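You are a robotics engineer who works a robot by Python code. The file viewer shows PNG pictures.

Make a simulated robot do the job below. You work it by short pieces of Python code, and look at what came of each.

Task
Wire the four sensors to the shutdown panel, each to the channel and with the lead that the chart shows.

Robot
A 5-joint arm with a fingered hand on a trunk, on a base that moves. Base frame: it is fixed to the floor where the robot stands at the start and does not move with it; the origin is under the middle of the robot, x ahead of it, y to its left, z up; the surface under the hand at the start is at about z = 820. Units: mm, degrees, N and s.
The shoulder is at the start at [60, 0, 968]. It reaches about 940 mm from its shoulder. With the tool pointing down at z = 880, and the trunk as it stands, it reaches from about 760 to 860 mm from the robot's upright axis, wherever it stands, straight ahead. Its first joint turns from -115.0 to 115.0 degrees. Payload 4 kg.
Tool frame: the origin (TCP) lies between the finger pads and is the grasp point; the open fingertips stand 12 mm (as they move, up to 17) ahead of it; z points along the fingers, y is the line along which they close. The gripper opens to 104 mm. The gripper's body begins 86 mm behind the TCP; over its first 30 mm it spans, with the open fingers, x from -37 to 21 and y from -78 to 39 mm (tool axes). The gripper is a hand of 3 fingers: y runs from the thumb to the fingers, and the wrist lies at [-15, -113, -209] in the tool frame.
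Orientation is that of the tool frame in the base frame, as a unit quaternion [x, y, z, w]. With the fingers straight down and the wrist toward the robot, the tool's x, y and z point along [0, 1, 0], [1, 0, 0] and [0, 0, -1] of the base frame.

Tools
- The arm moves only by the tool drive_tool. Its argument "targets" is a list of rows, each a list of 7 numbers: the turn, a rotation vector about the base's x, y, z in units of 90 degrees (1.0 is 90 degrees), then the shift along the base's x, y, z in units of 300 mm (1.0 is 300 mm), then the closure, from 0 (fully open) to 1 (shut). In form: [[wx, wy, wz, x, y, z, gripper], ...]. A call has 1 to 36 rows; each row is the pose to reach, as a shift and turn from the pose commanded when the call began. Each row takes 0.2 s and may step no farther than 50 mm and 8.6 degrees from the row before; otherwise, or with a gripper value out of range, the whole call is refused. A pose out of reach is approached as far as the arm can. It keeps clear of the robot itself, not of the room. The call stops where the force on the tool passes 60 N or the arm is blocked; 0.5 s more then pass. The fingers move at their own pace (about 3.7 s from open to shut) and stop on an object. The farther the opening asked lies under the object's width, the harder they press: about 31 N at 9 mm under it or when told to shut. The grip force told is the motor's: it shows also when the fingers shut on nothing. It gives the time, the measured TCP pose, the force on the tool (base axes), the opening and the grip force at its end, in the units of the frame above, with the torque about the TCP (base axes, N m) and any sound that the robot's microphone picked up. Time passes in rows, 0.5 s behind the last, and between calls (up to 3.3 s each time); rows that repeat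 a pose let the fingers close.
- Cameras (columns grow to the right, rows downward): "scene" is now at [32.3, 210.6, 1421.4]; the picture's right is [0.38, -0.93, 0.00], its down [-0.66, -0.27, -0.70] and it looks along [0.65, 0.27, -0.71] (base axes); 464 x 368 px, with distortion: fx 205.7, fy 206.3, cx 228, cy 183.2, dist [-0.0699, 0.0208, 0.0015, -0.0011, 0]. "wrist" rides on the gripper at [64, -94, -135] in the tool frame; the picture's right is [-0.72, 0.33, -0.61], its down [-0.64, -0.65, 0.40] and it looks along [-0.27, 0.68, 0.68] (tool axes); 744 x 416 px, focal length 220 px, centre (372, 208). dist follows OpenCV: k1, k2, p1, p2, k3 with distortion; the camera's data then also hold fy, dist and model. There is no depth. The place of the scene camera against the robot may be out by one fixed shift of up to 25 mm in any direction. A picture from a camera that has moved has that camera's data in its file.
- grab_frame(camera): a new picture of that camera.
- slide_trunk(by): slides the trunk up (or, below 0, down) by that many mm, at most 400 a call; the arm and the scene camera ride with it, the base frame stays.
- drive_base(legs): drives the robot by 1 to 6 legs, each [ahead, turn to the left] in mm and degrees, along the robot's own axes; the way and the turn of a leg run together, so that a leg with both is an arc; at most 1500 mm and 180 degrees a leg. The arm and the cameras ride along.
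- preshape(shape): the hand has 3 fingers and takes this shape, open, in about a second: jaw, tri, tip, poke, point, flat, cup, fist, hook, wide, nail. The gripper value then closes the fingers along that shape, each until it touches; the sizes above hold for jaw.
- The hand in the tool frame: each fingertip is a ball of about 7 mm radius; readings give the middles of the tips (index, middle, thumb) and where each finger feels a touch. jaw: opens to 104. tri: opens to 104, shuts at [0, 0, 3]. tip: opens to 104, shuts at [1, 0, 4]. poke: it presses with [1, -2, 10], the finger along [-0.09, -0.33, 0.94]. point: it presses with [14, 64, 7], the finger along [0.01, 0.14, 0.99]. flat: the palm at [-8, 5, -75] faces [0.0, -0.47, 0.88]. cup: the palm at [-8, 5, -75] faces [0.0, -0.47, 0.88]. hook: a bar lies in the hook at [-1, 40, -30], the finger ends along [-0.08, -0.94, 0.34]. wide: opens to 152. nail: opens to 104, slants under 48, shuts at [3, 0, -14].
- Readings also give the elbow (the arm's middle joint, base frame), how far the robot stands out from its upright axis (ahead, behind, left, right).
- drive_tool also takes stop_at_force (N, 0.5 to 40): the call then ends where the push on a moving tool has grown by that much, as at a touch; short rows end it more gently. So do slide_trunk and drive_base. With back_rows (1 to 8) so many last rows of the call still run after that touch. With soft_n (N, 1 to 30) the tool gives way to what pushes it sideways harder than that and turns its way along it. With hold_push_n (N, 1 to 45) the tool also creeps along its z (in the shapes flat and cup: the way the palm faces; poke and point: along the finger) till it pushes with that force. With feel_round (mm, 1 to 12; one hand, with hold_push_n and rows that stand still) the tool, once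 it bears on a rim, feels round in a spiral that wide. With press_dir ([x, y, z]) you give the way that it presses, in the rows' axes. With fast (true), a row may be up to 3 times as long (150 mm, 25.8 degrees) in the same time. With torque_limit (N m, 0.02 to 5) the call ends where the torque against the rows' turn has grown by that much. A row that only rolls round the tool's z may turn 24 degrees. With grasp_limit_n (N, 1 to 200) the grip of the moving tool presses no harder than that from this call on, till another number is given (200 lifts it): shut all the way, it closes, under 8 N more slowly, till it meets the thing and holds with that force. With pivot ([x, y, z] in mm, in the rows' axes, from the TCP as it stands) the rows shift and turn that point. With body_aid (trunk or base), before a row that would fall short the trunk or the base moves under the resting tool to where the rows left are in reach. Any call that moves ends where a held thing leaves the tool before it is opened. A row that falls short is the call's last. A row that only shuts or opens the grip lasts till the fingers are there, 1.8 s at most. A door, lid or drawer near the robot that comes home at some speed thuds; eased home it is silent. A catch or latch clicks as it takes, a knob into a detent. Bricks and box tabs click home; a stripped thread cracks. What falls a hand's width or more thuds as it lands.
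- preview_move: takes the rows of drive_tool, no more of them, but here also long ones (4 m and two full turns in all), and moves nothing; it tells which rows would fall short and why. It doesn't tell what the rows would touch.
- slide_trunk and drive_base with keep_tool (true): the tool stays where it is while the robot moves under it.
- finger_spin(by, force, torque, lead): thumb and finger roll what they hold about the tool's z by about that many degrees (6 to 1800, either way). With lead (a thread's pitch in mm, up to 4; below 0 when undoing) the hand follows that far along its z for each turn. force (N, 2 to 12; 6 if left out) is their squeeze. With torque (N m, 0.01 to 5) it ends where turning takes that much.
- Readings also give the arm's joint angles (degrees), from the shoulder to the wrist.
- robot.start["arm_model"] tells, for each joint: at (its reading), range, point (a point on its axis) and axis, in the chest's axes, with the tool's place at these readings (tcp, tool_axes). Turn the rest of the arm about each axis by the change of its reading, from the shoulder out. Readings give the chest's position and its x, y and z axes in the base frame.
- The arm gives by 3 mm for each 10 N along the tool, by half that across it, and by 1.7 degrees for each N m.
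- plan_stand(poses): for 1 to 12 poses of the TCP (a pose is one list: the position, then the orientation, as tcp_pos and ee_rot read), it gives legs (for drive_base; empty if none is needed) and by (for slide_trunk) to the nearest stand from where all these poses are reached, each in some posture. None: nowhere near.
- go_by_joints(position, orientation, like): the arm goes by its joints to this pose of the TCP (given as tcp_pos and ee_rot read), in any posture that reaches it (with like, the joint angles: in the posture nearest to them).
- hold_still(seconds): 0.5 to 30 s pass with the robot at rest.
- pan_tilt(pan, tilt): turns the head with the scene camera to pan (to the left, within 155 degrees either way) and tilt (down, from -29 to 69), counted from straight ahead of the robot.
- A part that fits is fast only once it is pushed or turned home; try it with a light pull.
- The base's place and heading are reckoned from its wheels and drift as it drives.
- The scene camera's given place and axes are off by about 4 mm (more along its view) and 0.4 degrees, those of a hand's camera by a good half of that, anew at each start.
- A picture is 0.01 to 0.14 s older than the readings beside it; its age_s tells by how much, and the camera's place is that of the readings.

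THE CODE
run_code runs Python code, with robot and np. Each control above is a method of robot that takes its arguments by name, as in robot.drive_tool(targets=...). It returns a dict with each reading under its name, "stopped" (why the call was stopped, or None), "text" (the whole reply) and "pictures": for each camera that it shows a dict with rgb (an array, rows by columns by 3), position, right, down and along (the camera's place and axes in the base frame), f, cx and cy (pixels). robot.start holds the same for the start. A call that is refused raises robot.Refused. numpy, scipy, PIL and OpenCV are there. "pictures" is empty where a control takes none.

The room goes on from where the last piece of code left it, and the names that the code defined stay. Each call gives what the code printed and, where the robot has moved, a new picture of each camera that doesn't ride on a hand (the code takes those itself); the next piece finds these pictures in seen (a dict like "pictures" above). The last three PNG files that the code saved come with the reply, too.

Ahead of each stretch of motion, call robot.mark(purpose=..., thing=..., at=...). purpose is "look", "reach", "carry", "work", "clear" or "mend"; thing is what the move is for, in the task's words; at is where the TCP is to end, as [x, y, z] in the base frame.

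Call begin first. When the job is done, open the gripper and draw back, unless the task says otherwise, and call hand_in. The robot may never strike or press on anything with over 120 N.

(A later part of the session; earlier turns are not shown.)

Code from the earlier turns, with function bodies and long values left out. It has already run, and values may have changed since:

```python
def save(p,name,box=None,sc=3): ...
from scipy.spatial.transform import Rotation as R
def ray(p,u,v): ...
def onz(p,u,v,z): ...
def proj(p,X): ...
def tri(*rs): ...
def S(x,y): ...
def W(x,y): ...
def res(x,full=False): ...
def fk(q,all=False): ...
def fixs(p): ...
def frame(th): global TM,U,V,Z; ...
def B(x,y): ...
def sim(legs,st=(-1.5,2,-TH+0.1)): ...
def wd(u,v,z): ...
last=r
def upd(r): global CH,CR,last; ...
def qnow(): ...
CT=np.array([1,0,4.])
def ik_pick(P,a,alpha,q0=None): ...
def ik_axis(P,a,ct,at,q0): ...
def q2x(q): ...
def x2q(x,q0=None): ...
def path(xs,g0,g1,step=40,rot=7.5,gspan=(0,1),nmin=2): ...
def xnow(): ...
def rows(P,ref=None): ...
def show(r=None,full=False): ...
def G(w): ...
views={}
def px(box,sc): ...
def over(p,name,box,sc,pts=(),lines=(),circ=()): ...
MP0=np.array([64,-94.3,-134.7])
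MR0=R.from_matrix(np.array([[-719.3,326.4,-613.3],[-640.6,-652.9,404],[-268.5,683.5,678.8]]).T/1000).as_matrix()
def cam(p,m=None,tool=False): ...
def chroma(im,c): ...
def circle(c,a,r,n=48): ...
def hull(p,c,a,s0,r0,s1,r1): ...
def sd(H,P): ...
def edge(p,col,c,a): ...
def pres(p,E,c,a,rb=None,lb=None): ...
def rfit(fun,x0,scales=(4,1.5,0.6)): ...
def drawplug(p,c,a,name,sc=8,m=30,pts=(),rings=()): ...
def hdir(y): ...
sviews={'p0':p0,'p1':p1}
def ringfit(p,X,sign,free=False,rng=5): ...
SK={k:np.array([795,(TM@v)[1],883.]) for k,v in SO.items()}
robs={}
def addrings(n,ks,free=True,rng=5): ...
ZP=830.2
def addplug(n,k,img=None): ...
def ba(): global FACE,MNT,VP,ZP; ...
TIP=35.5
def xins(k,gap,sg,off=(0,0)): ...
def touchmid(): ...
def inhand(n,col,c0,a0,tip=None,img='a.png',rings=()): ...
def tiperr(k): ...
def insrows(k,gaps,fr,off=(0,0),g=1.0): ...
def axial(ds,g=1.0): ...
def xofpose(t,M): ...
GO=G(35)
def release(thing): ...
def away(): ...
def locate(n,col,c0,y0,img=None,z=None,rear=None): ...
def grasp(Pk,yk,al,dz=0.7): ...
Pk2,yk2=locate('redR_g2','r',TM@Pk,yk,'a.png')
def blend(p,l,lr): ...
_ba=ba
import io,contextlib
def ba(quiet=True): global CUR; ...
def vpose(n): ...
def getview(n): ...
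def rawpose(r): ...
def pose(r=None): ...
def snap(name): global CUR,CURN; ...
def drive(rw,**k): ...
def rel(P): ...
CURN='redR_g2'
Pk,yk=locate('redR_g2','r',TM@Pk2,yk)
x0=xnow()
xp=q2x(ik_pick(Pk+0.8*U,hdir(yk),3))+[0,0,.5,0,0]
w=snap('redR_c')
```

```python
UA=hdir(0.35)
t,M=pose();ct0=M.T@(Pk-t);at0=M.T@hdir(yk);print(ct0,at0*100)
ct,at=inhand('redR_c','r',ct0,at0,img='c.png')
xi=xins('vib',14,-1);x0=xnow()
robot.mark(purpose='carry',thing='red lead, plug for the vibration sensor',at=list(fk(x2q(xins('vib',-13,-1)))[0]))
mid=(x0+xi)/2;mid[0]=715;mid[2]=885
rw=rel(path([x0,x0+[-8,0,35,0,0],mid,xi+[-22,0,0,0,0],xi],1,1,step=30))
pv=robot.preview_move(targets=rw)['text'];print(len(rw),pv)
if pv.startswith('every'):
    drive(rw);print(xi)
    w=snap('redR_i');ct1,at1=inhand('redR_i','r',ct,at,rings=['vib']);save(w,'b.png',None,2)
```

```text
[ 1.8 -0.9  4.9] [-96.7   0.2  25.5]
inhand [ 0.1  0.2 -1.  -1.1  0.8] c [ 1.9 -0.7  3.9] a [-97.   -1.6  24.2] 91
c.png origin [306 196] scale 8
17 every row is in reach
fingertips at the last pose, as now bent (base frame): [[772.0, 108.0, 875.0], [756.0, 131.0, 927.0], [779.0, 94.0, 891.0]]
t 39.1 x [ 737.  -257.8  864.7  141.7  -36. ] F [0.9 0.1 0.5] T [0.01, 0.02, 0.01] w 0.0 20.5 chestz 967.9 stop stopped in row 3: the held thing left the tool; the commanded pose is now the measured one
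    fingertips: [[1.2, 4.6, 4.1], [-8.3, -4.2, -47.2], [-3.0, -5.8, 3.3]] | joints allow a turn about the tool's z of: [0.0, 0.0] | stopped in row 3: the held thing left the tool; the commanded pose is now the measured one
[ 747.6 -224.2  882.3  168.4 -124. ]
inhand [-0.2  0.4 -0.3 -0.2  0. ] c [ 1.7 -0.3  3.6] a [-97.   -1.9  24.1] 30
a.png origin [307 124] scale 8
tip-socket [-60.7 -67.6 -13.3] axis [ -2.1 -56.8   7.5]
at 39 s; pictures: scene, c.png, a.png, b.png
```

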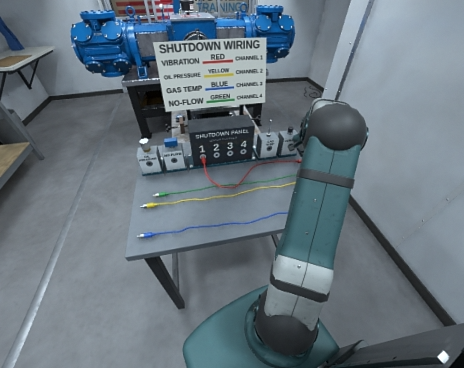

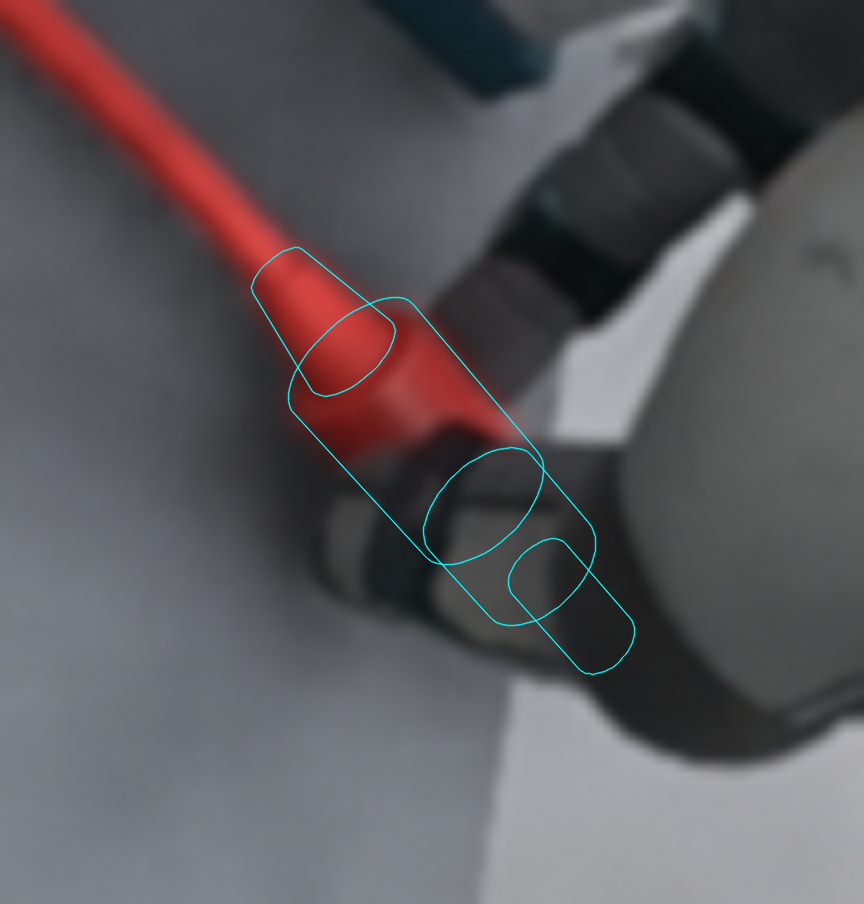

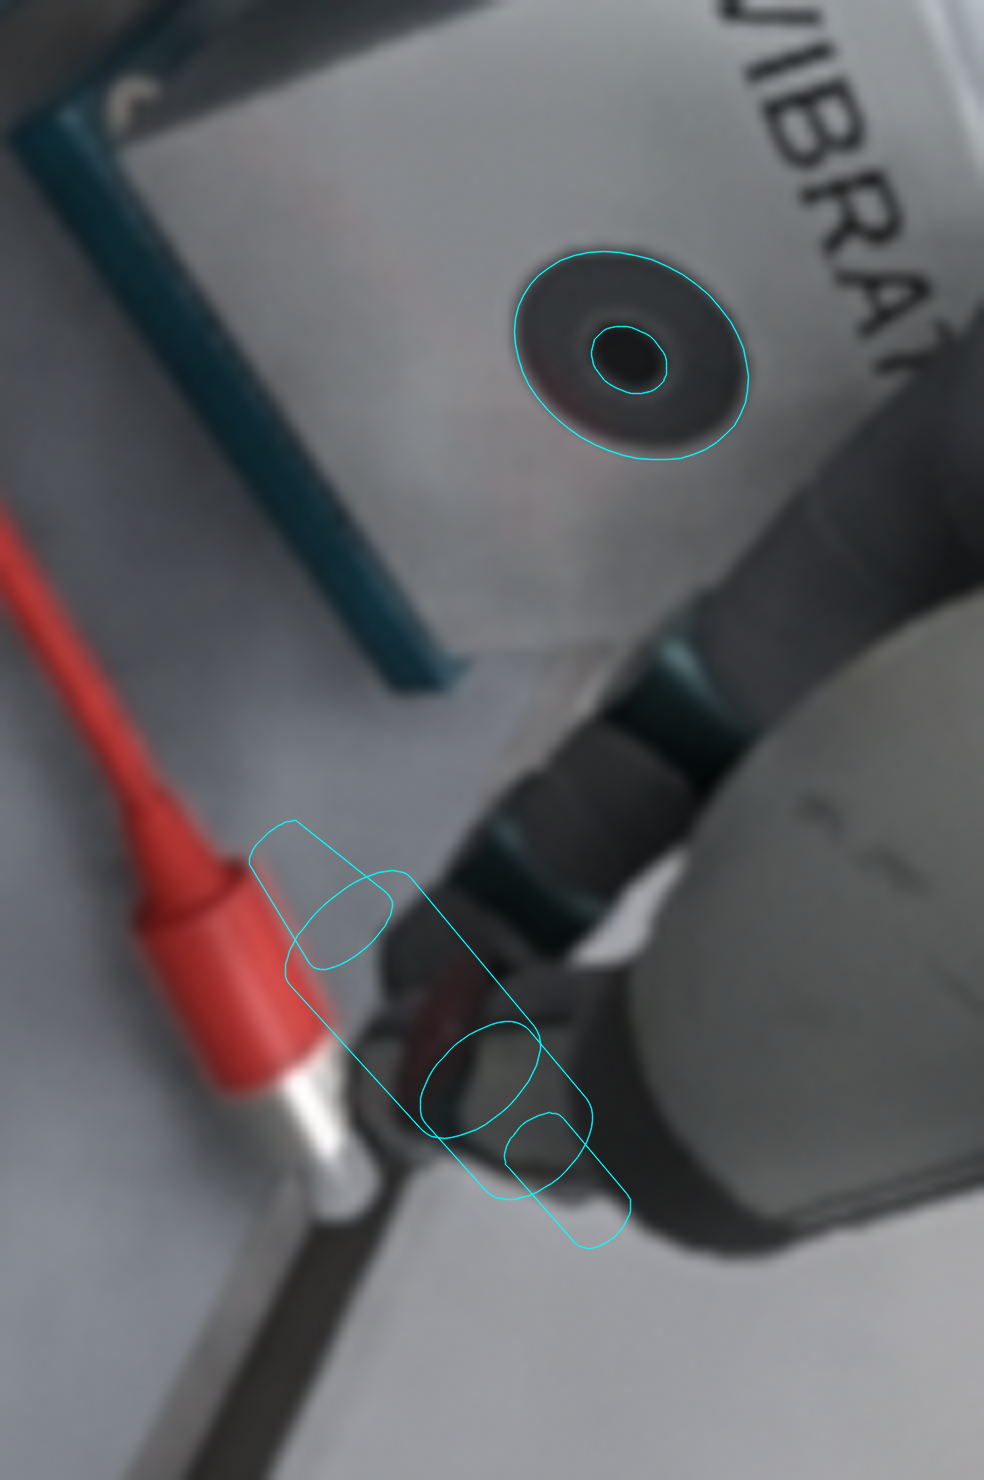

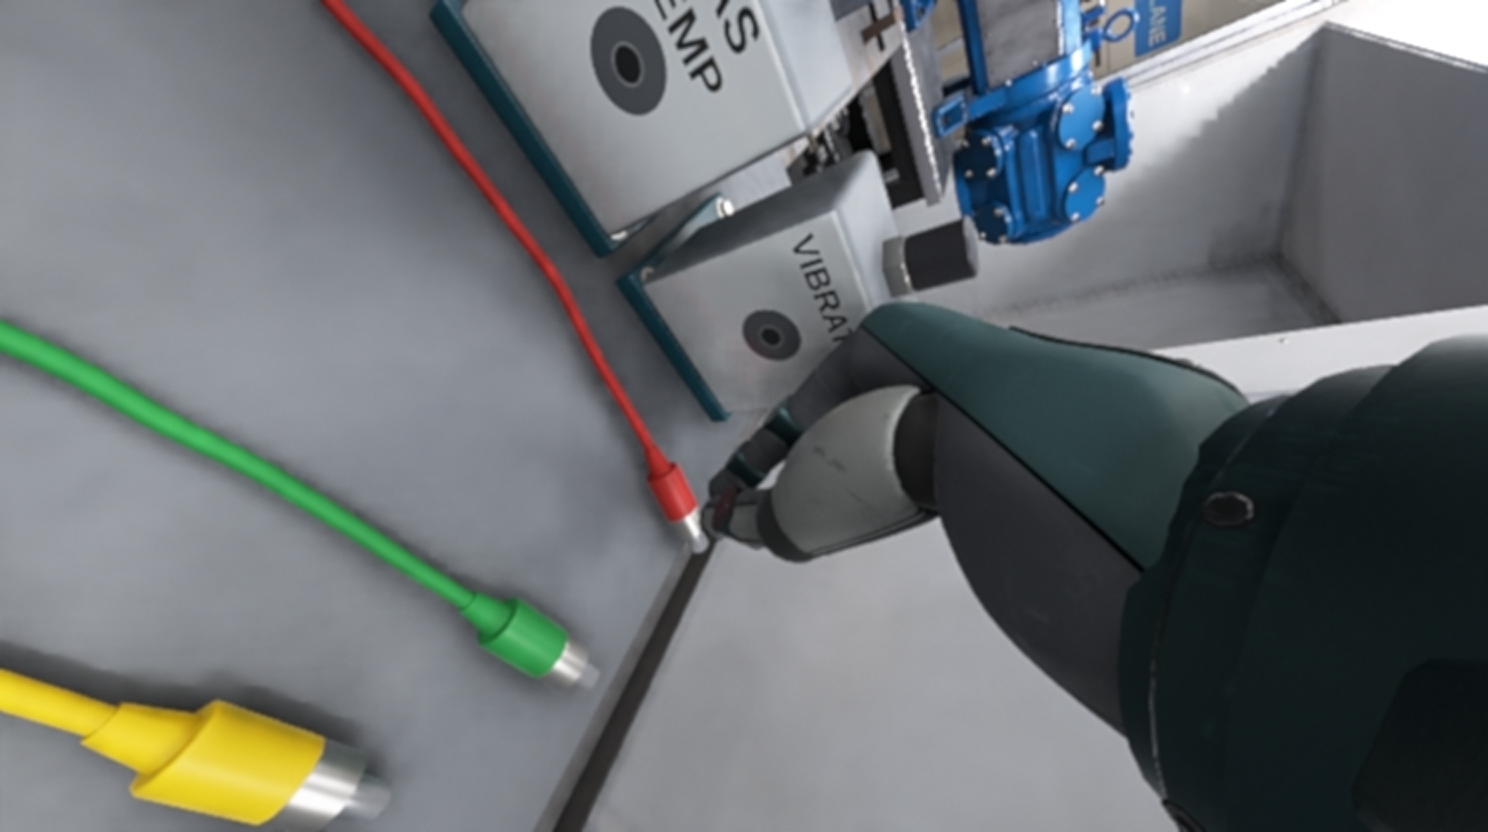

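```python
addrings('redR_i',['vib','gas']);addplug('redR_i','greenR');addplug('redR_i','yelR');addrings('redR_c',['vib']);addplug('redR_c','greenR');ba()
for n in ['redL_c','redR_c']: t,M=vpose(n);print(n,[TM@(t+M@x) for x in np.array(views[n]['tips'])[[0,2]]])
Pk,yk=locate('redR_i','r',TM@onz(getview('redR_i'),*W(674,493),ZP),-103,'a.png')
x0=xnow();xp=q2x(ik_pick(Pk+0.8*U,hdir(yk),0.5));print(xp)
robot.mark(purpose='mend',thing='red lead, right plug',at=list(fk(x2q(xp))[0]))
drive(rel(path([x0,xp+[-2,1,28,0,0],xp+[0,0,4,0,0]],G(30),GO,step=7,rot=3,gspan=(0,.3))),stop_at_force=5)
w=snap('redR_g3');addrings('redR_g3',['vib']);addplug('redR_g3','greenR');ba();Pk,yk=locate('redR_g3','r',TM@Pk,yk,'b.png');print(xnow())
```

```text
redR_i vib [385.  167.6] [-0.1 -0.9] 12.7 1.61
redR_i gas [313.6  31.9] [-0.6 -1.7] 12.8 1.93
redR_i greenR [ 667.6 -241.5  -89.6] inl 210
redR_i yelR [ 621.5 -200.4  -90.1] inl 456
redR_c vib [395.6 151.4] [0.3 0.4] 12.7 1.62
redR_c greenR [ 666.8 -242.3  -89.7] inl 276
cost 15.2 118 mount [-1.7 -0.1 -0.1] [-20.2   5.8  -1.5] face [ -0.3 794.2 882.8 794.5 882.7 829.1]
redL_c [array([726.9, 343.2, 830. ]), array([703.2, 340.8, 829.8])]
redR_c [array([ 759.3, -264.7,  830.8]), array([ 737. , -260.1,  830.8])]
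redR_i r [ 745.3 -263.3 -103.1] inl 149
a.png origin [296 197] scale 8
[ 746.1 -263.3  829.1  140.3  -22.1]
t 41.2 x [ 746.8 -264.3  833.   140.3  -22.2] F [0.  0.5 0.3] T [0.0, -0.01, -0.01] w 34.3 0.1 chestz 967.9 stop None
    fingertips: [[0.7, 26.3, 4.9], [-8.3, -4.2, -47.2], [-0.2, -26.5, 2.7]] | joints allow a turn about the tool's z of: [0.0, 0.0]
redR_g3 vib [390.9 148.1] [ 0.2 -1.4] 12.8 1.62
redR_g3 greenR [ 667.8 -241.8  -89.6] inl 281
cost 17.2 122 mount [-1.8 -0.1 -0. ] [-18.8   5.7  -1.8] face [ -0.3 794.2 882.8 794.5 882.7 829.1]
redR_g3 r [ 745.4 -262.8 -103.4] inl 154
b.png origin [307 202] scale 8
[ 746.4 -264.6  832.7  140.3  -22.2]
at 41 s; pictures: scene, a.png, b.png
```

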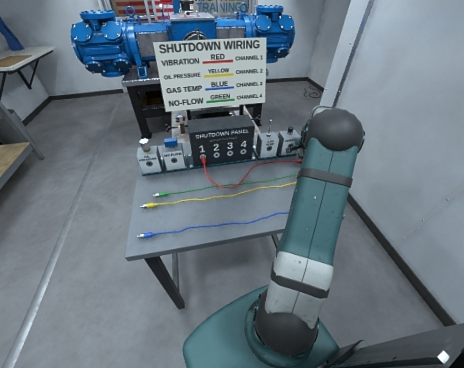

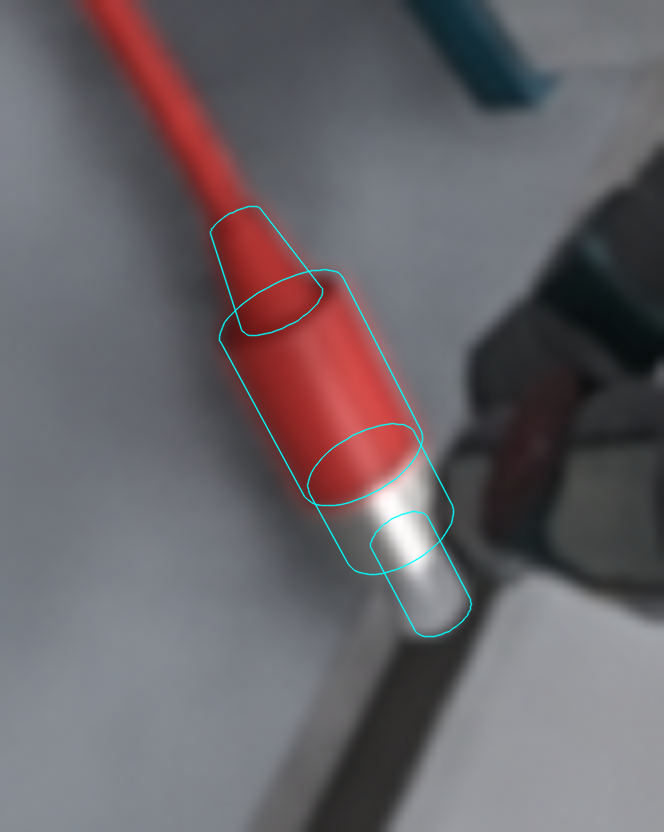

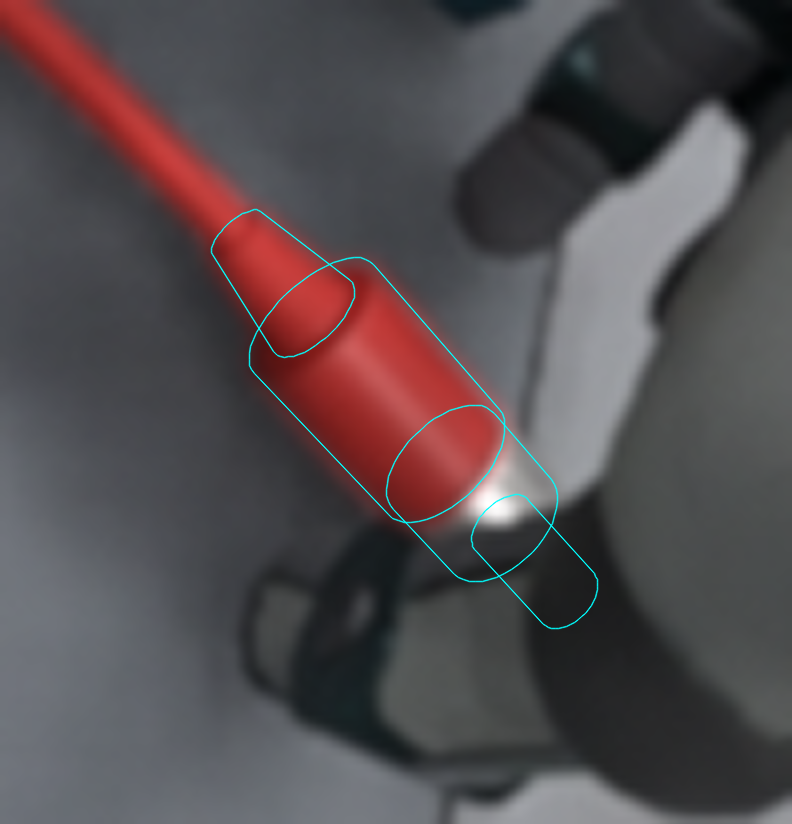

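```python
def tipsw(): t,M=pose();return [TM@(t+M@x) for x in np.array(last['fingertips'])[[0,2]]]
x0=xnow();xp=q2x(ik_pick(Pk+0.8*U,hdir(yk),0.5))
rw=rel([fk(x2q(x0*(1-f)+f*(xp+[0,0,.3,0,0])))+(GO,) for f in (.6,1,1,1)])
drive(rw,hold_push_n=3,press_dir=[0,0,-1],grasp_limit_n=16);print(tipsw())
```

```text
t 42.5 x [ 745.9 -263.4  828.6  140.5  -21.5] F [-1.  -0.2  3.3] T [0.0, 0.11, -0.04] w 37.2 0.0 chestz 967.9 stop None
    mean force: [-0.57, -0.05, 3.67] | fingertips: [[0.3, 25.6, 4.4], [-8.3, -4.2, -47.2], [-1.0, -25.7, 3.0]] | touch: [-, -, [3.2, -29.2, 11.9]] | joints allow a turn about the tool's z of: [0.0, 0.0]
[array([ 770.6, -270.2,  828.6]), array([ 720.5, -259. ,  829.8])]
at 42 s; pictures: scene
```

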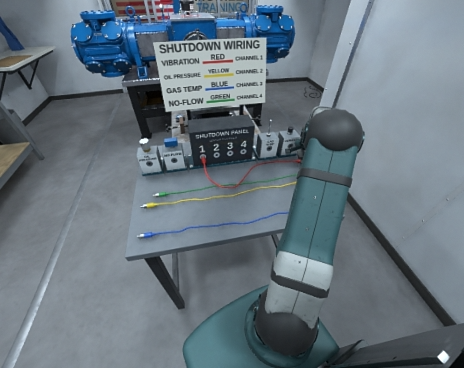

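```python
t,M=pose();xq=q2x(ik_pick(t+M@CT,hdir(yk),-1.5))+[0,0,-.3,0,0]
drive(rel([fk(x2q((xnow()+xq)/2))+(G(24),),fk(x2q(xq))+(1,),fk(x2q(xq))+(1,),fk(x2q(xq))+(1,)]),hold_push_n=3,press_dir=[0,0,-1],grasp_limit_n=16);print(tipsw())
w=snap('redR_c2');addrings('redR_c2',['vib']);addplug('redR_c2','greenR');ba();print(tipsw())
t,M=pose();ct0=M.T@(Pk-t);at0=M.T@hdir(yk);print(ct0,at0*100)
ct,at=inhand('redR_c2','r',ct0,at0,img='c.png')
```

```text
t 43.8 x [ 747.1 -262.4  829.5  142.1  -21.8] F [0.1 1.3 3.4] T [-0.03, -0.06, 0.01] w 6.8 10.8 chestz 967.9 stop None
    mean force: [1.03, 0.74, 3.1] | fingertips: [[-0.4, 13.3, 5.7], [-8.3, -4.2, -47.2], [0.4, -13.4, 4.1]] | touch: [[1.7, 12.1, 9.6], -, [-0.6, -8.4, 3.7]] | joints allow a turn about the tool's z of: [0.0, 0.0]
[array([ 759.7, -267.1,  827.9]), array([ 734. , -259.9,  829.8])]
redR_c2 vib [395.7 148.8] [-0.  -0.5] 12.7 1.59
redR_c2 greenR [ 668.3 -241.6  -89.7] inl 273
cost 18.7 126 mount [-1.8 -0.1 -0. ] [-18.    5.2  -2.4] face [ -0.3 794.2 882.8 794.5 882.7 829. ]
[array([ 759. , -267.1,  828.1]), array([ 733.3, -259.8,  830. ])]
[ 0.4 -1.   4.7] [-97.4  -0.3  22.8]
inhand [ 0.3  2.   1.3 -0.5  0.2] c [0.7 1.  6.1] a [-97.4  -1.2  22.5] 85
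c.png origin [307 197] scale 8
at 44 s; pictures: scene, c.png
```

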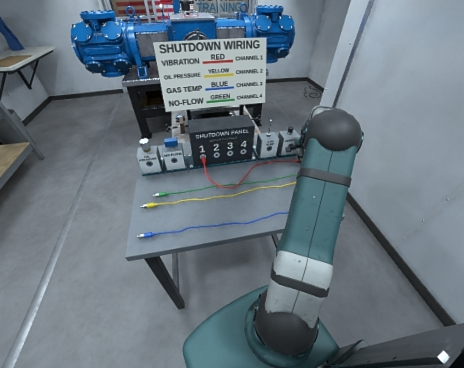

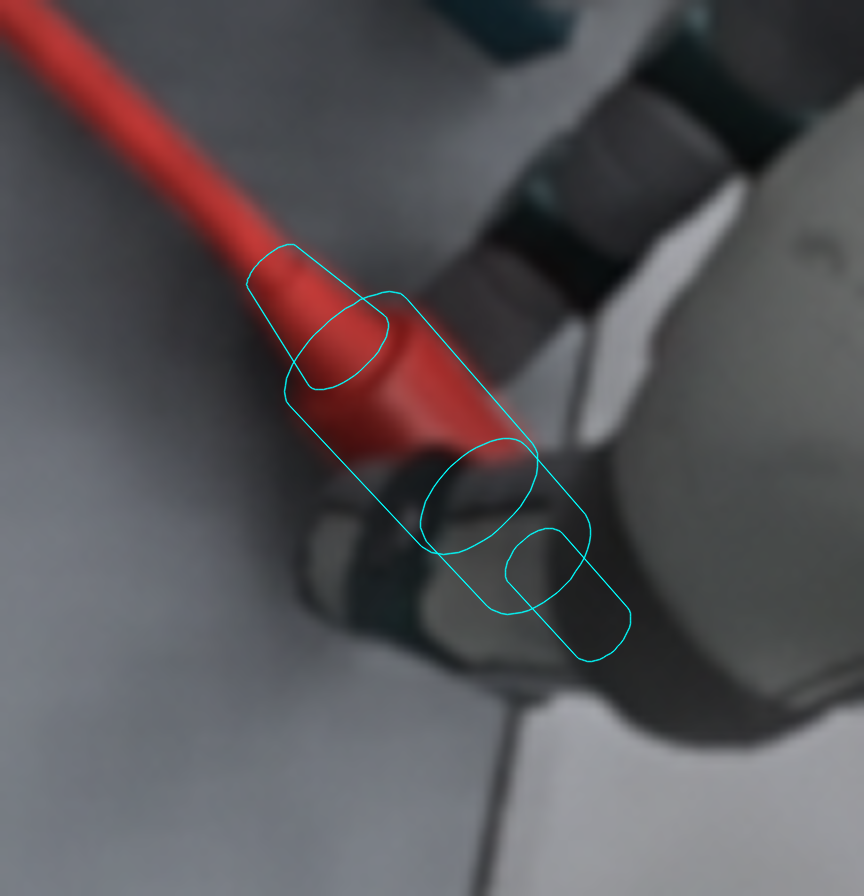

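```python
robot.mark(purpose='carry',thing='red lead, plug for the vibration sensor',at=list(fk(x2q(xins('vib',-13,-1)))[0]))
drive([[0,0,0,0,0,d/300,1] for d in (2,6,13,21)]);print(tipsw())
w=snap('redR_u');ct,at=inhand('redR_u','r',ct0,at0,img='c.png')
```

```text
t 45.0 x [ 744.8 -264.2  846.8  142.4  -22. ] F [ 0.3  0.6 -0.3] T [0.0, 0.0, 0.02] w 10.3 7.4 chestz 967.9 stop None
    fingertips: [[0.8, 10.9, 4.3], [-9.0, -3.3, -57.8], [-0.2, -12.8, 2.3]] | touch: [[0.7, 7.1, 4.4], -, [0.2, -8.5, 2.4]] | joints allow a turn about the tool's z of: [0.0, 0.0]
[array([ 755.3, -267. ,  846.3]), array([ 732.2, -262. ,  849.1])]
inhand [-0.2  0.3 -1.  -0.2  2. ] c [ 0.2 -0.7  3.8] a [-98.1  -0.7  19.4] 98
c.png origin [307 198] scale 8
at 45 s; pictures: scene, c.png
```

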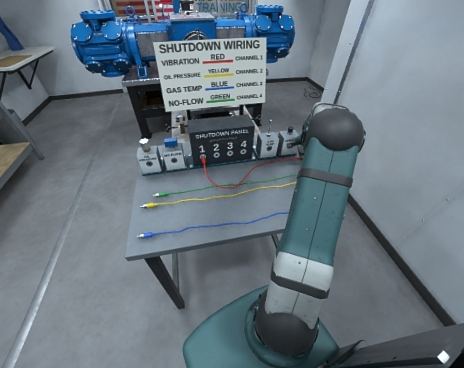

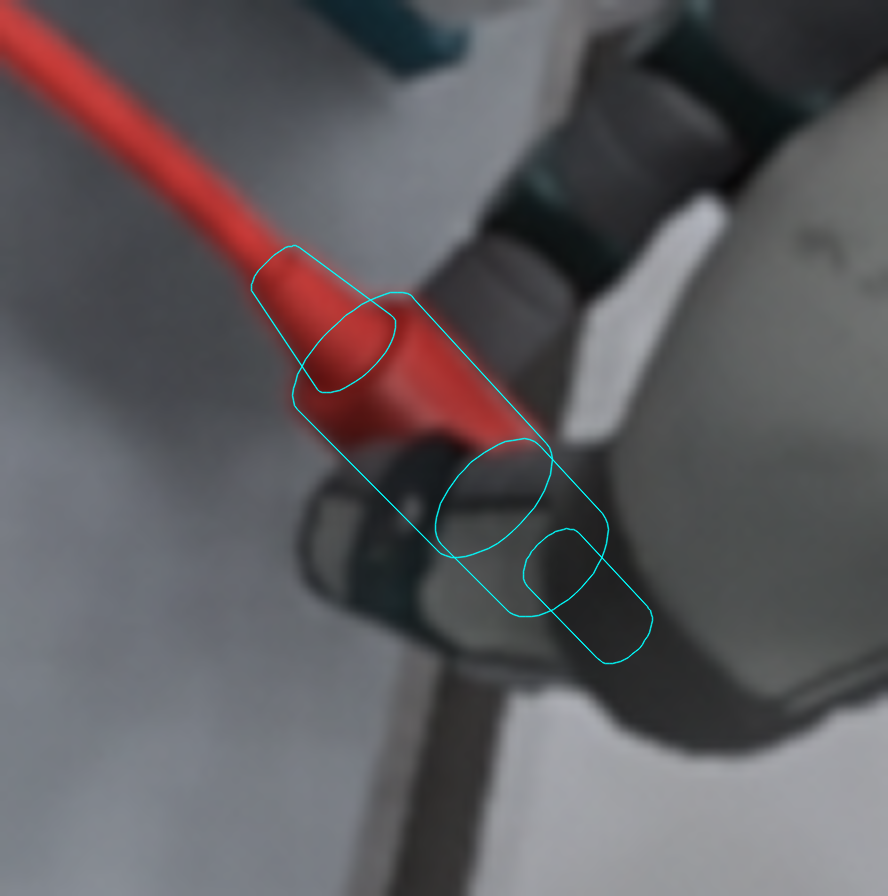

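```python
at=(at+at0)/np.linalg.norm(at+at0)
xi=xins('vib',14,-1);x0=xnow()
mid=(x0+xi)/2;mid[0]=715;mid[2]=885
rw=rel(path([x0,x0+[-12,0,20,0,0],mid,xi+[-22,0,0,0,0],xi],1,1,step=30))
drive(rw);print(xi)
w=snap('redR_i2');ct1,at1=inhand('redR_i2','r',ct,at,rings=['vib']);save(w,'b.png',None,2)
```

```text
t 48.9 x [ 746.7 -222.7  884.1  169.5 -122.2] F [-1.  -1.4 -0.2] T [0.01, -0.03, 0.0] w 10.4 7.6 chestz 967.9 stop None
    fingertips: [[0.8, 10.9, 4.3], [-8.3, -1.4, -58.9], [0.5, -14.0, 3.3]] | touch: [[0.6, 7.5, 3.4], -, [0.8, -8.2, 3.0]] | joints allow a turn about the tool's z of: [0.0, 0.0]
[ 746.  -224.4  882.   169.5 -122.4]
inhand [ 0.1 -0.1  0.1 -1.4 -1.3] c [ 0.3 -0.8  3.8] a [-97.2  -3.   23.3] 109
a.png origin [308 197] scale 8
tip-socket [-13.4   0.3   2.2] axis [57.3 -1.6  0. ]
at 49 s; pictures: scene, a.png, b.png
```

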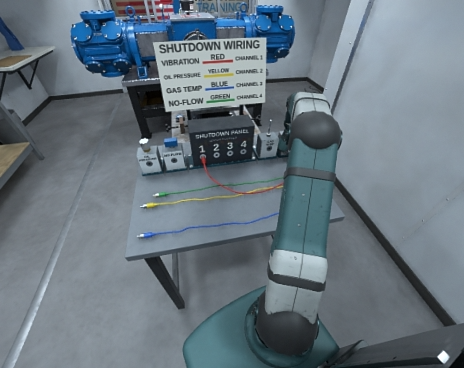

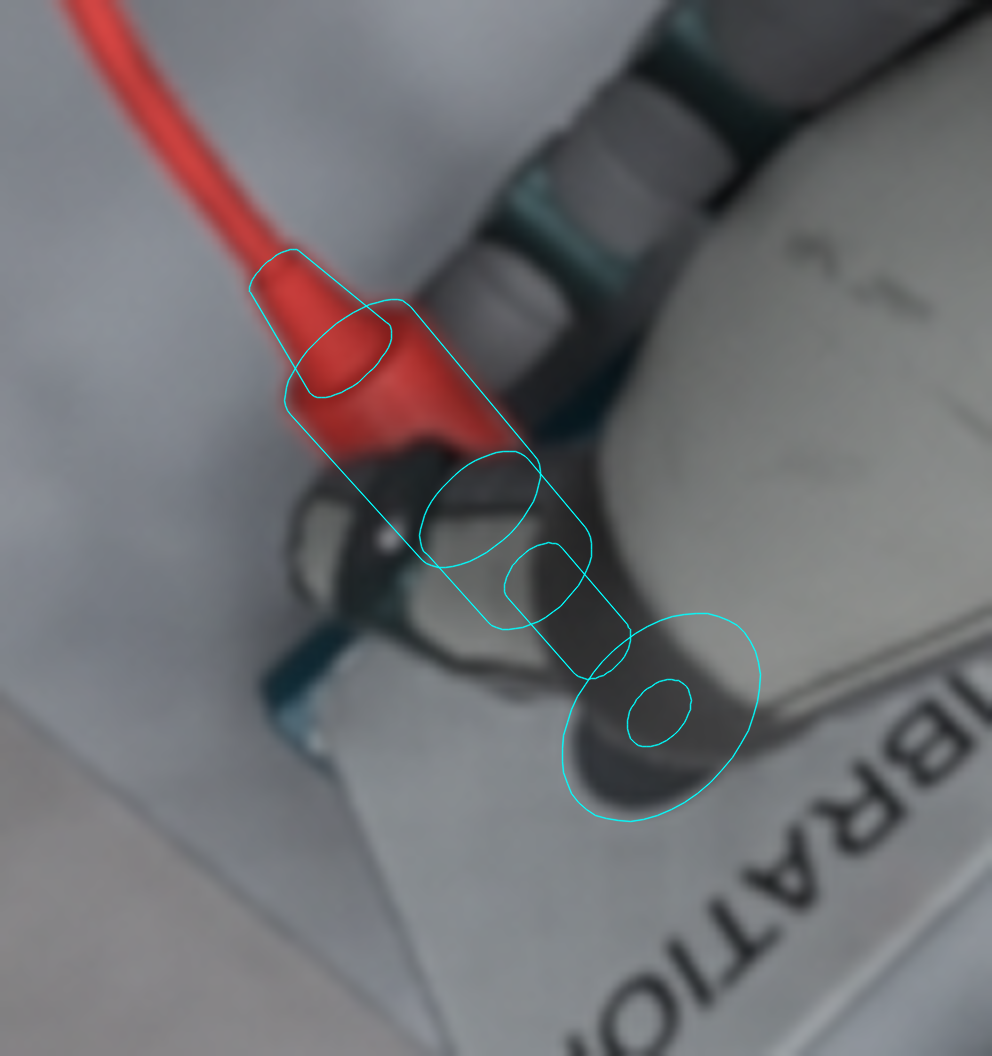

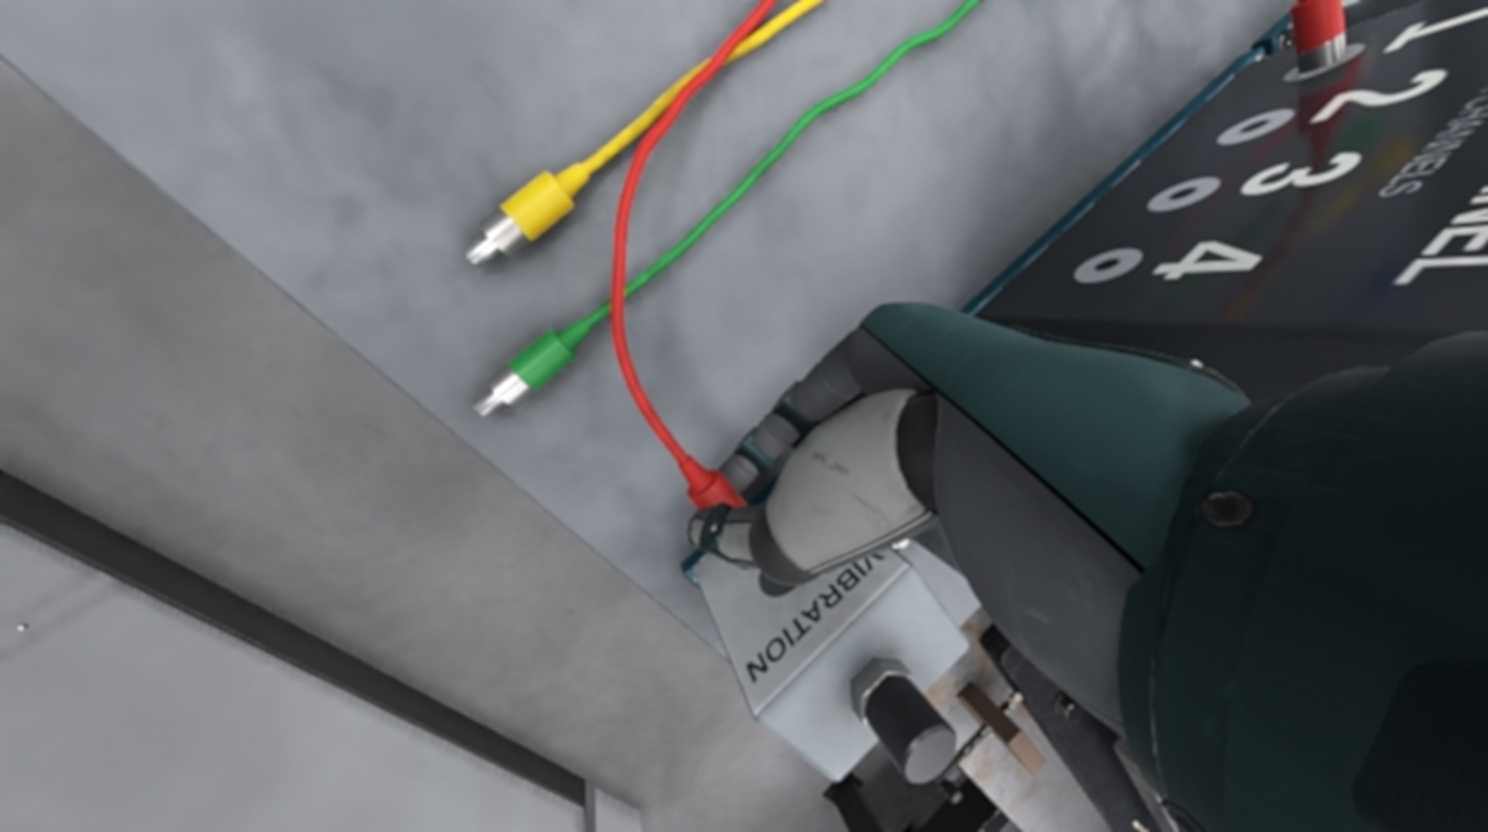

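```python
addrings('redR_i2',['2','3','4']);addplug('redR_i2','greenR');addplug('redR_i2','yelR');ba(False);print(VP['redR_i2'])
def inhand(n,col,c0,a0,tip=None,img='a.png',rings=(),sg=(1.2,1,1,2,4)):
    p=cam(views[n],tool=True);E=edge(p,col,c0,a0);tm=touchmid()
    e1=np.array([0,1.,0]);e2=np.cross(a0,e1)
    def un(x):
        a=a0+np.radians(x[3])*e1+np.radians(x[4])*e2;return c0+x[:3],a/np.linalg.norm(a)
    x=np.zeros(6)
    for th in (3,1.5,0.9):
        r_=pres(p,E,*un(x))-x[5];Ei=E[(r_>-th)&(r_<1.3*th)]
        def e(x):
            c,a=un(x);o=[(pres(p,Ei,c,a)-x[5])/1.2,x/[*sg,.5]]
            if tip is not None: o.append((proj(p,c+(TIP-3.5)*a)[0]-tip)/.4)
            if tm is not None: d=tm-c;o.append((d-(d@a)*a)/.7)
            return np.concatenate(o)
        x=rfit(e,x,(3,)).x
    c,a=un(x);print('inhand',x,'c',c,'a',a*100,len(Ei))
    t,M=vpose(n);drawplug(getview(n),t+M@c,M@a,img,rings=[wd(*SK[k]) for k in rings])
    for k in rings: print('tip-socket',TM@(t+M@(c+TIP*a))-SK[k],'axis',TM@M@a*57.3)
    return c,a
ct1,at1=inhand('redR_i2','r',ct,at,rings=['vib'])
```

```text
redR_i2 2 [626.6  63.1] [ 1.8 -2.5] 13.4 1.83
redR_i2 3 [590.8  96.8] [ 1.7 -2.1] 13.3 1.8
redR_i2 4 [552.9 132.3] [ 1.5 -1.8] 13.5 1.76
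redR_i2 greenR [ 667.9 -241.1  -89.3] inl 168
redR_i2 yelR [ 621.6 -200.4  -88.9] inl 180
cost 22.9 136 mount [-1.9 -0.1  0. ] [-18.2  -0.4   4.9] face [ -0.3 794.1 883.1 794.5 882.7 828.9]
{'1': [793.7, 167.0, 883.0], '2': [793.9, 109.0, 883.1], '3': [794.2, 51.3, 883.1], '4': [794.5, -6.6, 883.1], 'blueR': [490.0, -200.9, 829.0], 'gas': [795.5, -124.2, 882.7], 'greenL': [664.5, 341.9, 828.9], 'greenR': [667.6, -241.5, 828.9], 'nof': [793.5, 285.3, 882.7], 'oil': [792.9, 384.7, 882.6], 'redL': [715.2, 342.6, 828.9], 'redR': [746.0, -238.2, 828.9], 'vib': [796.1, -224.2, 882.7], 'yelL': [618.9, 383.6, 828.9], 'yelR': [621.5, -200.4, 828.7]}

[ 0.2 -0.4 -0.1 -0.1  0.  -0.2]
inhand [ 0.5 -0.3  0.  -2.5 -0.3 -0.3] c [ 0.7 -0.9  3.8] a [-97.5  -4.8  21.5] 115
a.png origin [308 197] scale 8
tip-socket [-13.7  -0.6   3.1] axis [57.3 -1.8  1.5]
at 49 s; pictures: a.png
```

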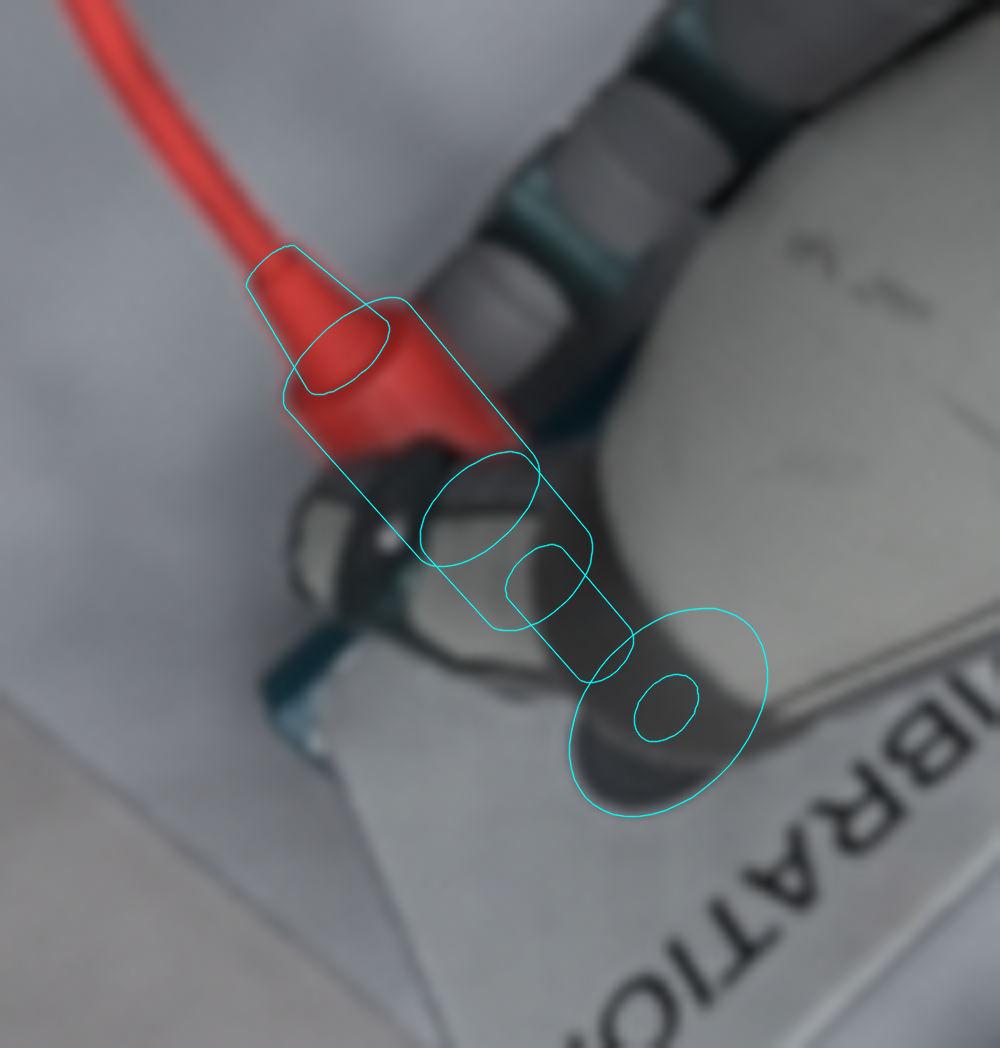

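```python
ct=np.array([.5,-.85,3.8]);at=np.array([-.974,-.035,.222]);at/=np.linalg.norm(at)
robot.mark(purpose='work',thing='red lead, plug into the vibration sensor',at=list(pose()[0]+27*UA))
drive(insrows('vib',[10,6,3.5,1.5,0,-1.5,-3,-4.5,-6],[.5,.9,1],off=(0,-.3)),stop_at_force=4);print(tiperr('vib'))
w=snap('redR_j');addrings('redR_j',['2','3','4']);addplug('redR_j','greenR');ba();ct1,at1=inhand('redR_j','r',ct,at,rings=['vib'])
```

```text
t 51.1 x [ 761.1 -225.5  882.   170.  -123.6] F [-2.   0.8 -0.1] T [-0.03, 0.0, -0.01] w 9.6 12.9 chestz 967.9 stop stopped in row 9: the force on the tool changed by as much as was asked; the commanded pose now lies on the row's line, as far along as the tool got
    fingertips: [[0.8, 12.0, 3.8], [-8.3, -1.4, -58.9], [1.5, -11.8, 1.7]] | touch: [[0.3, 8.2, 4.4], -, [1.3, -7.1, 3.1]] | joints allow a turn about the tool's z of: [0.0, 0.0] | stopped in row 9: the force on the tool changed by as much as was asked; the commanded pose now lies on the row's line, as far along as the tool got
[ 0.9 -1.6  0.2]
redR_j 2 [628.6  58.2] [-1.4 -0. ] 13.2 1.8
redR_j 3 [592.   90.6] [-1.4  0.1] 13.2 1.77
redR_j 4 [553.1 125.1] [-1.4  0.3] 13.3 1.73
redR_j greenR [ 667.6 -242.8  -89.4] inl 177
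cost 25.2 144 mount [-2.  -0.1 -0.1] [-18.2   0.5   6.9] face [ -0.3 794.  883.1 794.5 882.8 828.9]
inhand [ 0.5  0.8  0.1 -2.3 -0.5 -0.3] c [ 1.  -0.1  3.9] a [-97.   -7.5  22.9] 115
a.png origin [308 195] scale 8
tip-socket [ 0.3 -1.7  0.2] axis [57.3 -1.7  1.3]
at 51 s; pictures: scene, a.png
```

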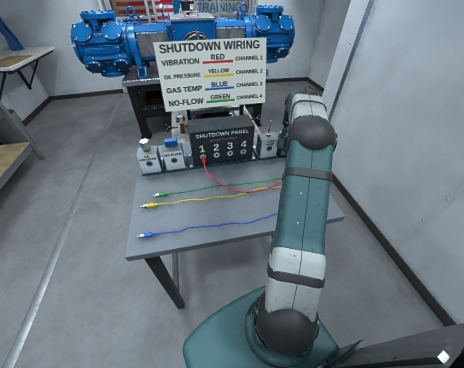

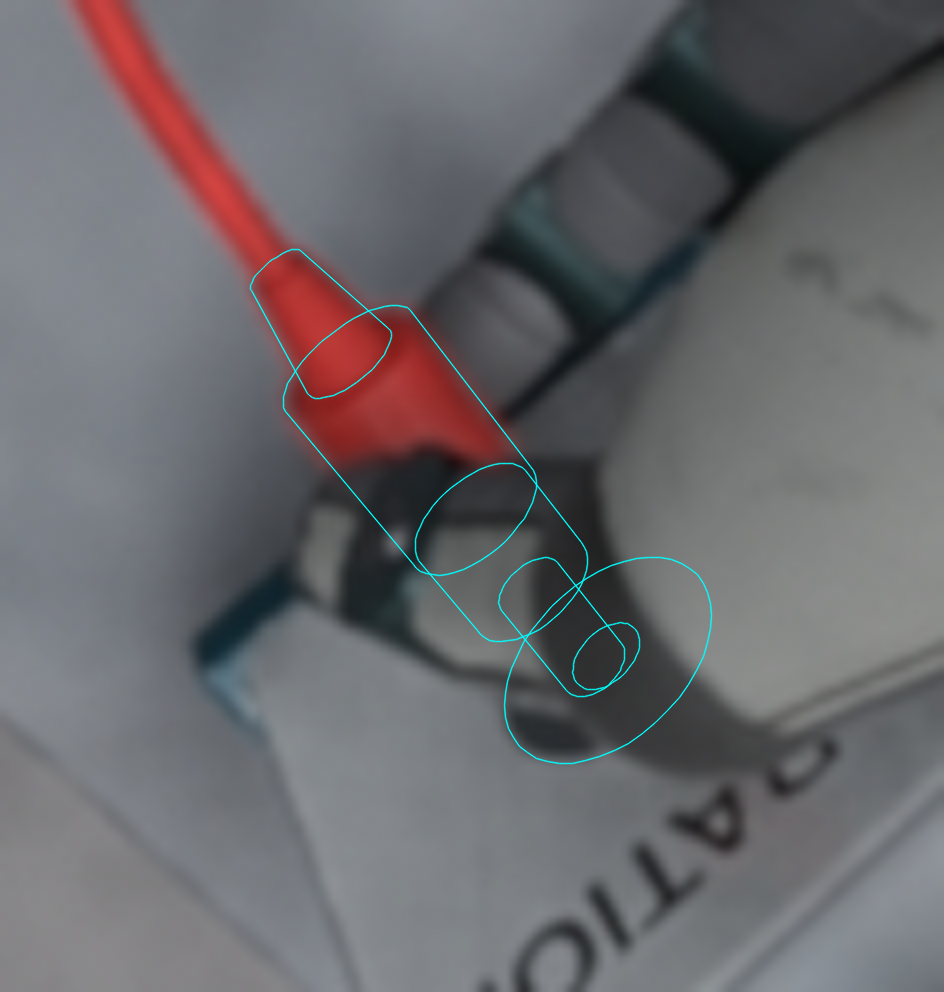

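```python
ct,at=ct1,at1
drive(insrows('vib',[0,-.5,-2,-3.5,-5,-6.5],[.6,1],off=(1,-.7)),stop_at_force=3.5);print(tiperr('vib'))
w=snap('redR_k');addrings('redR_k',['2','3','4']);addplug('redR_k','greenR');ba();ct1,at1=inhand('redR_k','r',ct,at,rings=['vib'])
```

```text
t 52.4 x [ 761.1 -223.4  880.3  171.7 -125.6] F [ 0.1  0.4 -0.5] T [0.0, 0.01, 0.0] w 10.0 15.1 chestz 967.9 stop stopped in row 4: the force on the tool changed by as much as was asked; the commanded pose now lies on the row's line, as far along as the tool got
    fingertips: [[0.7, 10.5, 3.8], [-8.3, -1.4, -58.9], [1.5, -11.8, 1.7]] | touch: [[1.4, 7.8, 4.1], -, [0.2, -6.8, 2.3]] | joints allow a turn about the tool's z of: [0.0, 0.0] | stopped in row 4: the force on the tool changed by as much as was asked; the commanded pose now lies on the row's line, as far along as the tool got
[ 0.4  1.2 -2.6]
redR_k 2 [627.5  70.8] [-1.6 -0.4] 13.1 1.8
redR_k 3 [591.5 101. ] [-1.8 -0.4] 13.1 1.78
redR_k 4 [553.2 133.4] [-1.6 -0.5] 13.3 1.74
redR_k greenR [ 667.3 -241.9  -89.3] inl 176
cost 27.9 152 mount [-2.  -0.2 -0.1] [-18.    1.8   9.3] face [ -0.3 793.9 883.  794.4 882.9 828.8]
inhand [ 0.8 -0.2 -0.  -0.9  2.8 -0.3] c [ 1.7 -0.3  3.9] a [-97.9  -9.1  18.2] 112
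a.png origin [307 195] scale 8
tip-socket [-0.1  1.7 -0.5] axis [57.2  1.5  2.4]
at 52 s; pictures: scene, a.png
```

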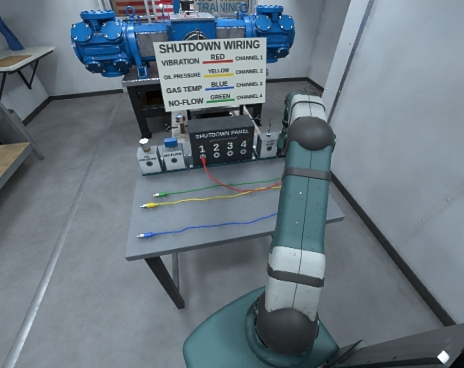

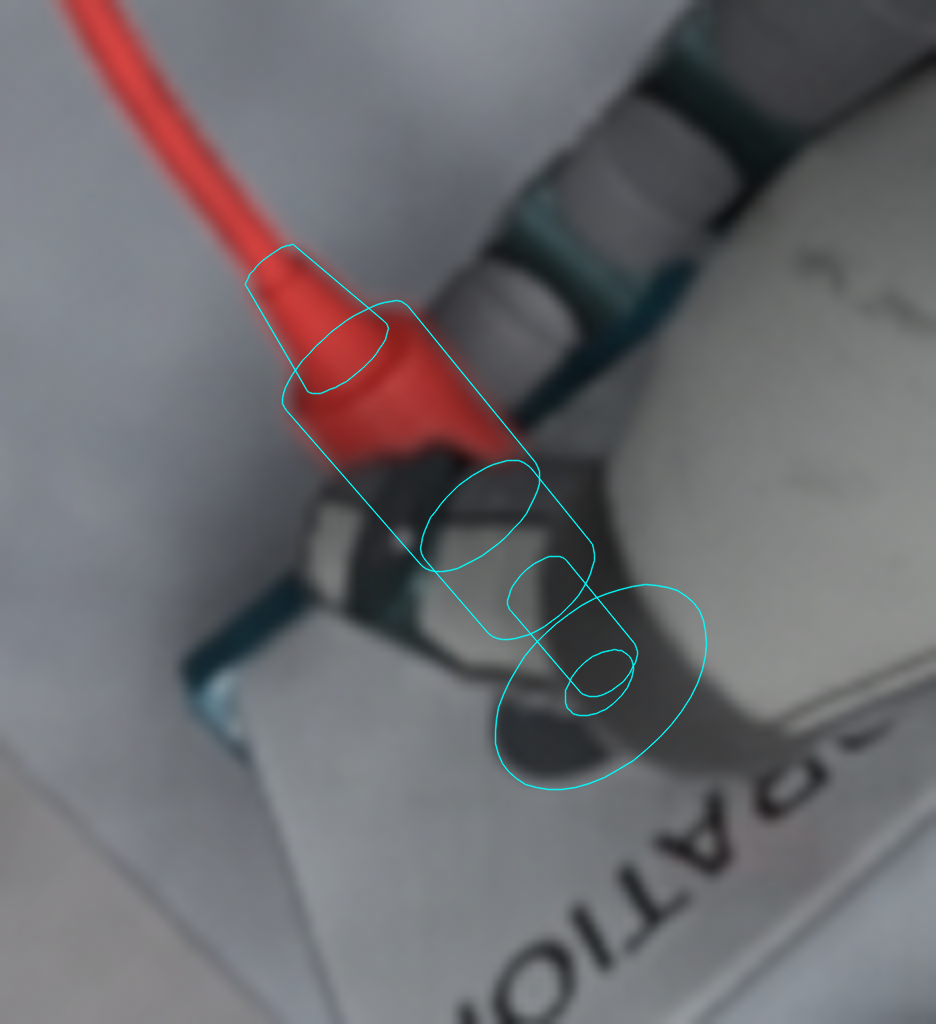

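```python
ct=np.array([1.2,-.2,3.7]);at=np.array([-.97,-.045,.238]);at/=np.linalg.norm(at);print(tiperr('vib'))
def insrows(k,gaps,fr,off=(0,0),g=1.0,turn=True):
    t,M=pose();e=t+M@(ct+TIP*at)-wd(*SK[k])-off[0]*V-off[1]*Z;e-=(e@UA)*UA;a0=M@at;q=qnow()
    ref=fk(ik_axis(t+M@ct,a0,ct,at,q));P=[]
    for i,gp in enumerate(gaps):
        f=fr[min(i,len(fr)-1)];a=a0*(1-f)+UA*f if turn else a0;a=a/np.linalg.norm(a)
        q=ik_axis(wd(*SK[k])+off[0]*V+off[1]*Z-gp*UA+(1-f)*e,a,ct+TIP*at,at,q);P.append(fk(q)+(g,))
    return rows(P,ref)
drive(insrows('vib',[1.2,1.2],[.5,1],off=(.3,0),turn=False));print(tiperr('vib'))
w=snap('redR_l');addrings('redR_l',['2','3','4']);addplug('redR_l','greenR');ba();print(tiperr('vib'));ct1,at1=inhand('redR_l','r',ct,at,rings=['vib'],sg=(1,.5,.5,.5,1))
```

```text
[ 0.4  1.8 -2.9]
t 53.2 x [ 759.6 -224.3  882.8  171.7 -125.6] F [-0.4 -0.4  0.1] T [-0.01, -0.01, 0.0] w 10.3 7.1 chestz 967.9 stop None
    fingertips: [[1.4, 11.8, 3.6], [-8.3, -1.4, -58.9], [0.3, -12.9, 3.0]] | touch: [[1.3, 6.4, 4.2], -, [1.0, -7.5, 3.1]] | joints allow a turn about the tool's z of: [0.0, 0.0]
[-1.3  0.8 -1. ]
redR_l 2 [626.5  71.8] [ 0.2 -0.3] 13.3 1.75
redR_l 3 [590.8 101.9] [-0.  -0.2] 13.2 1.73
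redR_l 4 [552.7 134. ] [-0.  -0.4] 13.3 1.69
redR_l greenR [ 667.1 -241.6  -89.5] inl 173
cost 28.4 160 mount [-2.1 -0.2 -0.2] [-18.2   1.6   9. ] face [ -0.3 793.9 883.  794.4 882.9 828.9]
[-1.   0.7 -0.9]
inhand [ 0.5 -0.5  0.2  0.1  0.6 -0.3] c [ 1.7 -0.7  3.9] a [-97.3  -4.4  22.8] 113
a.png origin [307 196] scale 8
tip-socket [-1.4  0.4 -0.6] axis [57.3  1.7 -1.5]
at 53 s; pictures: scene, a.png
```

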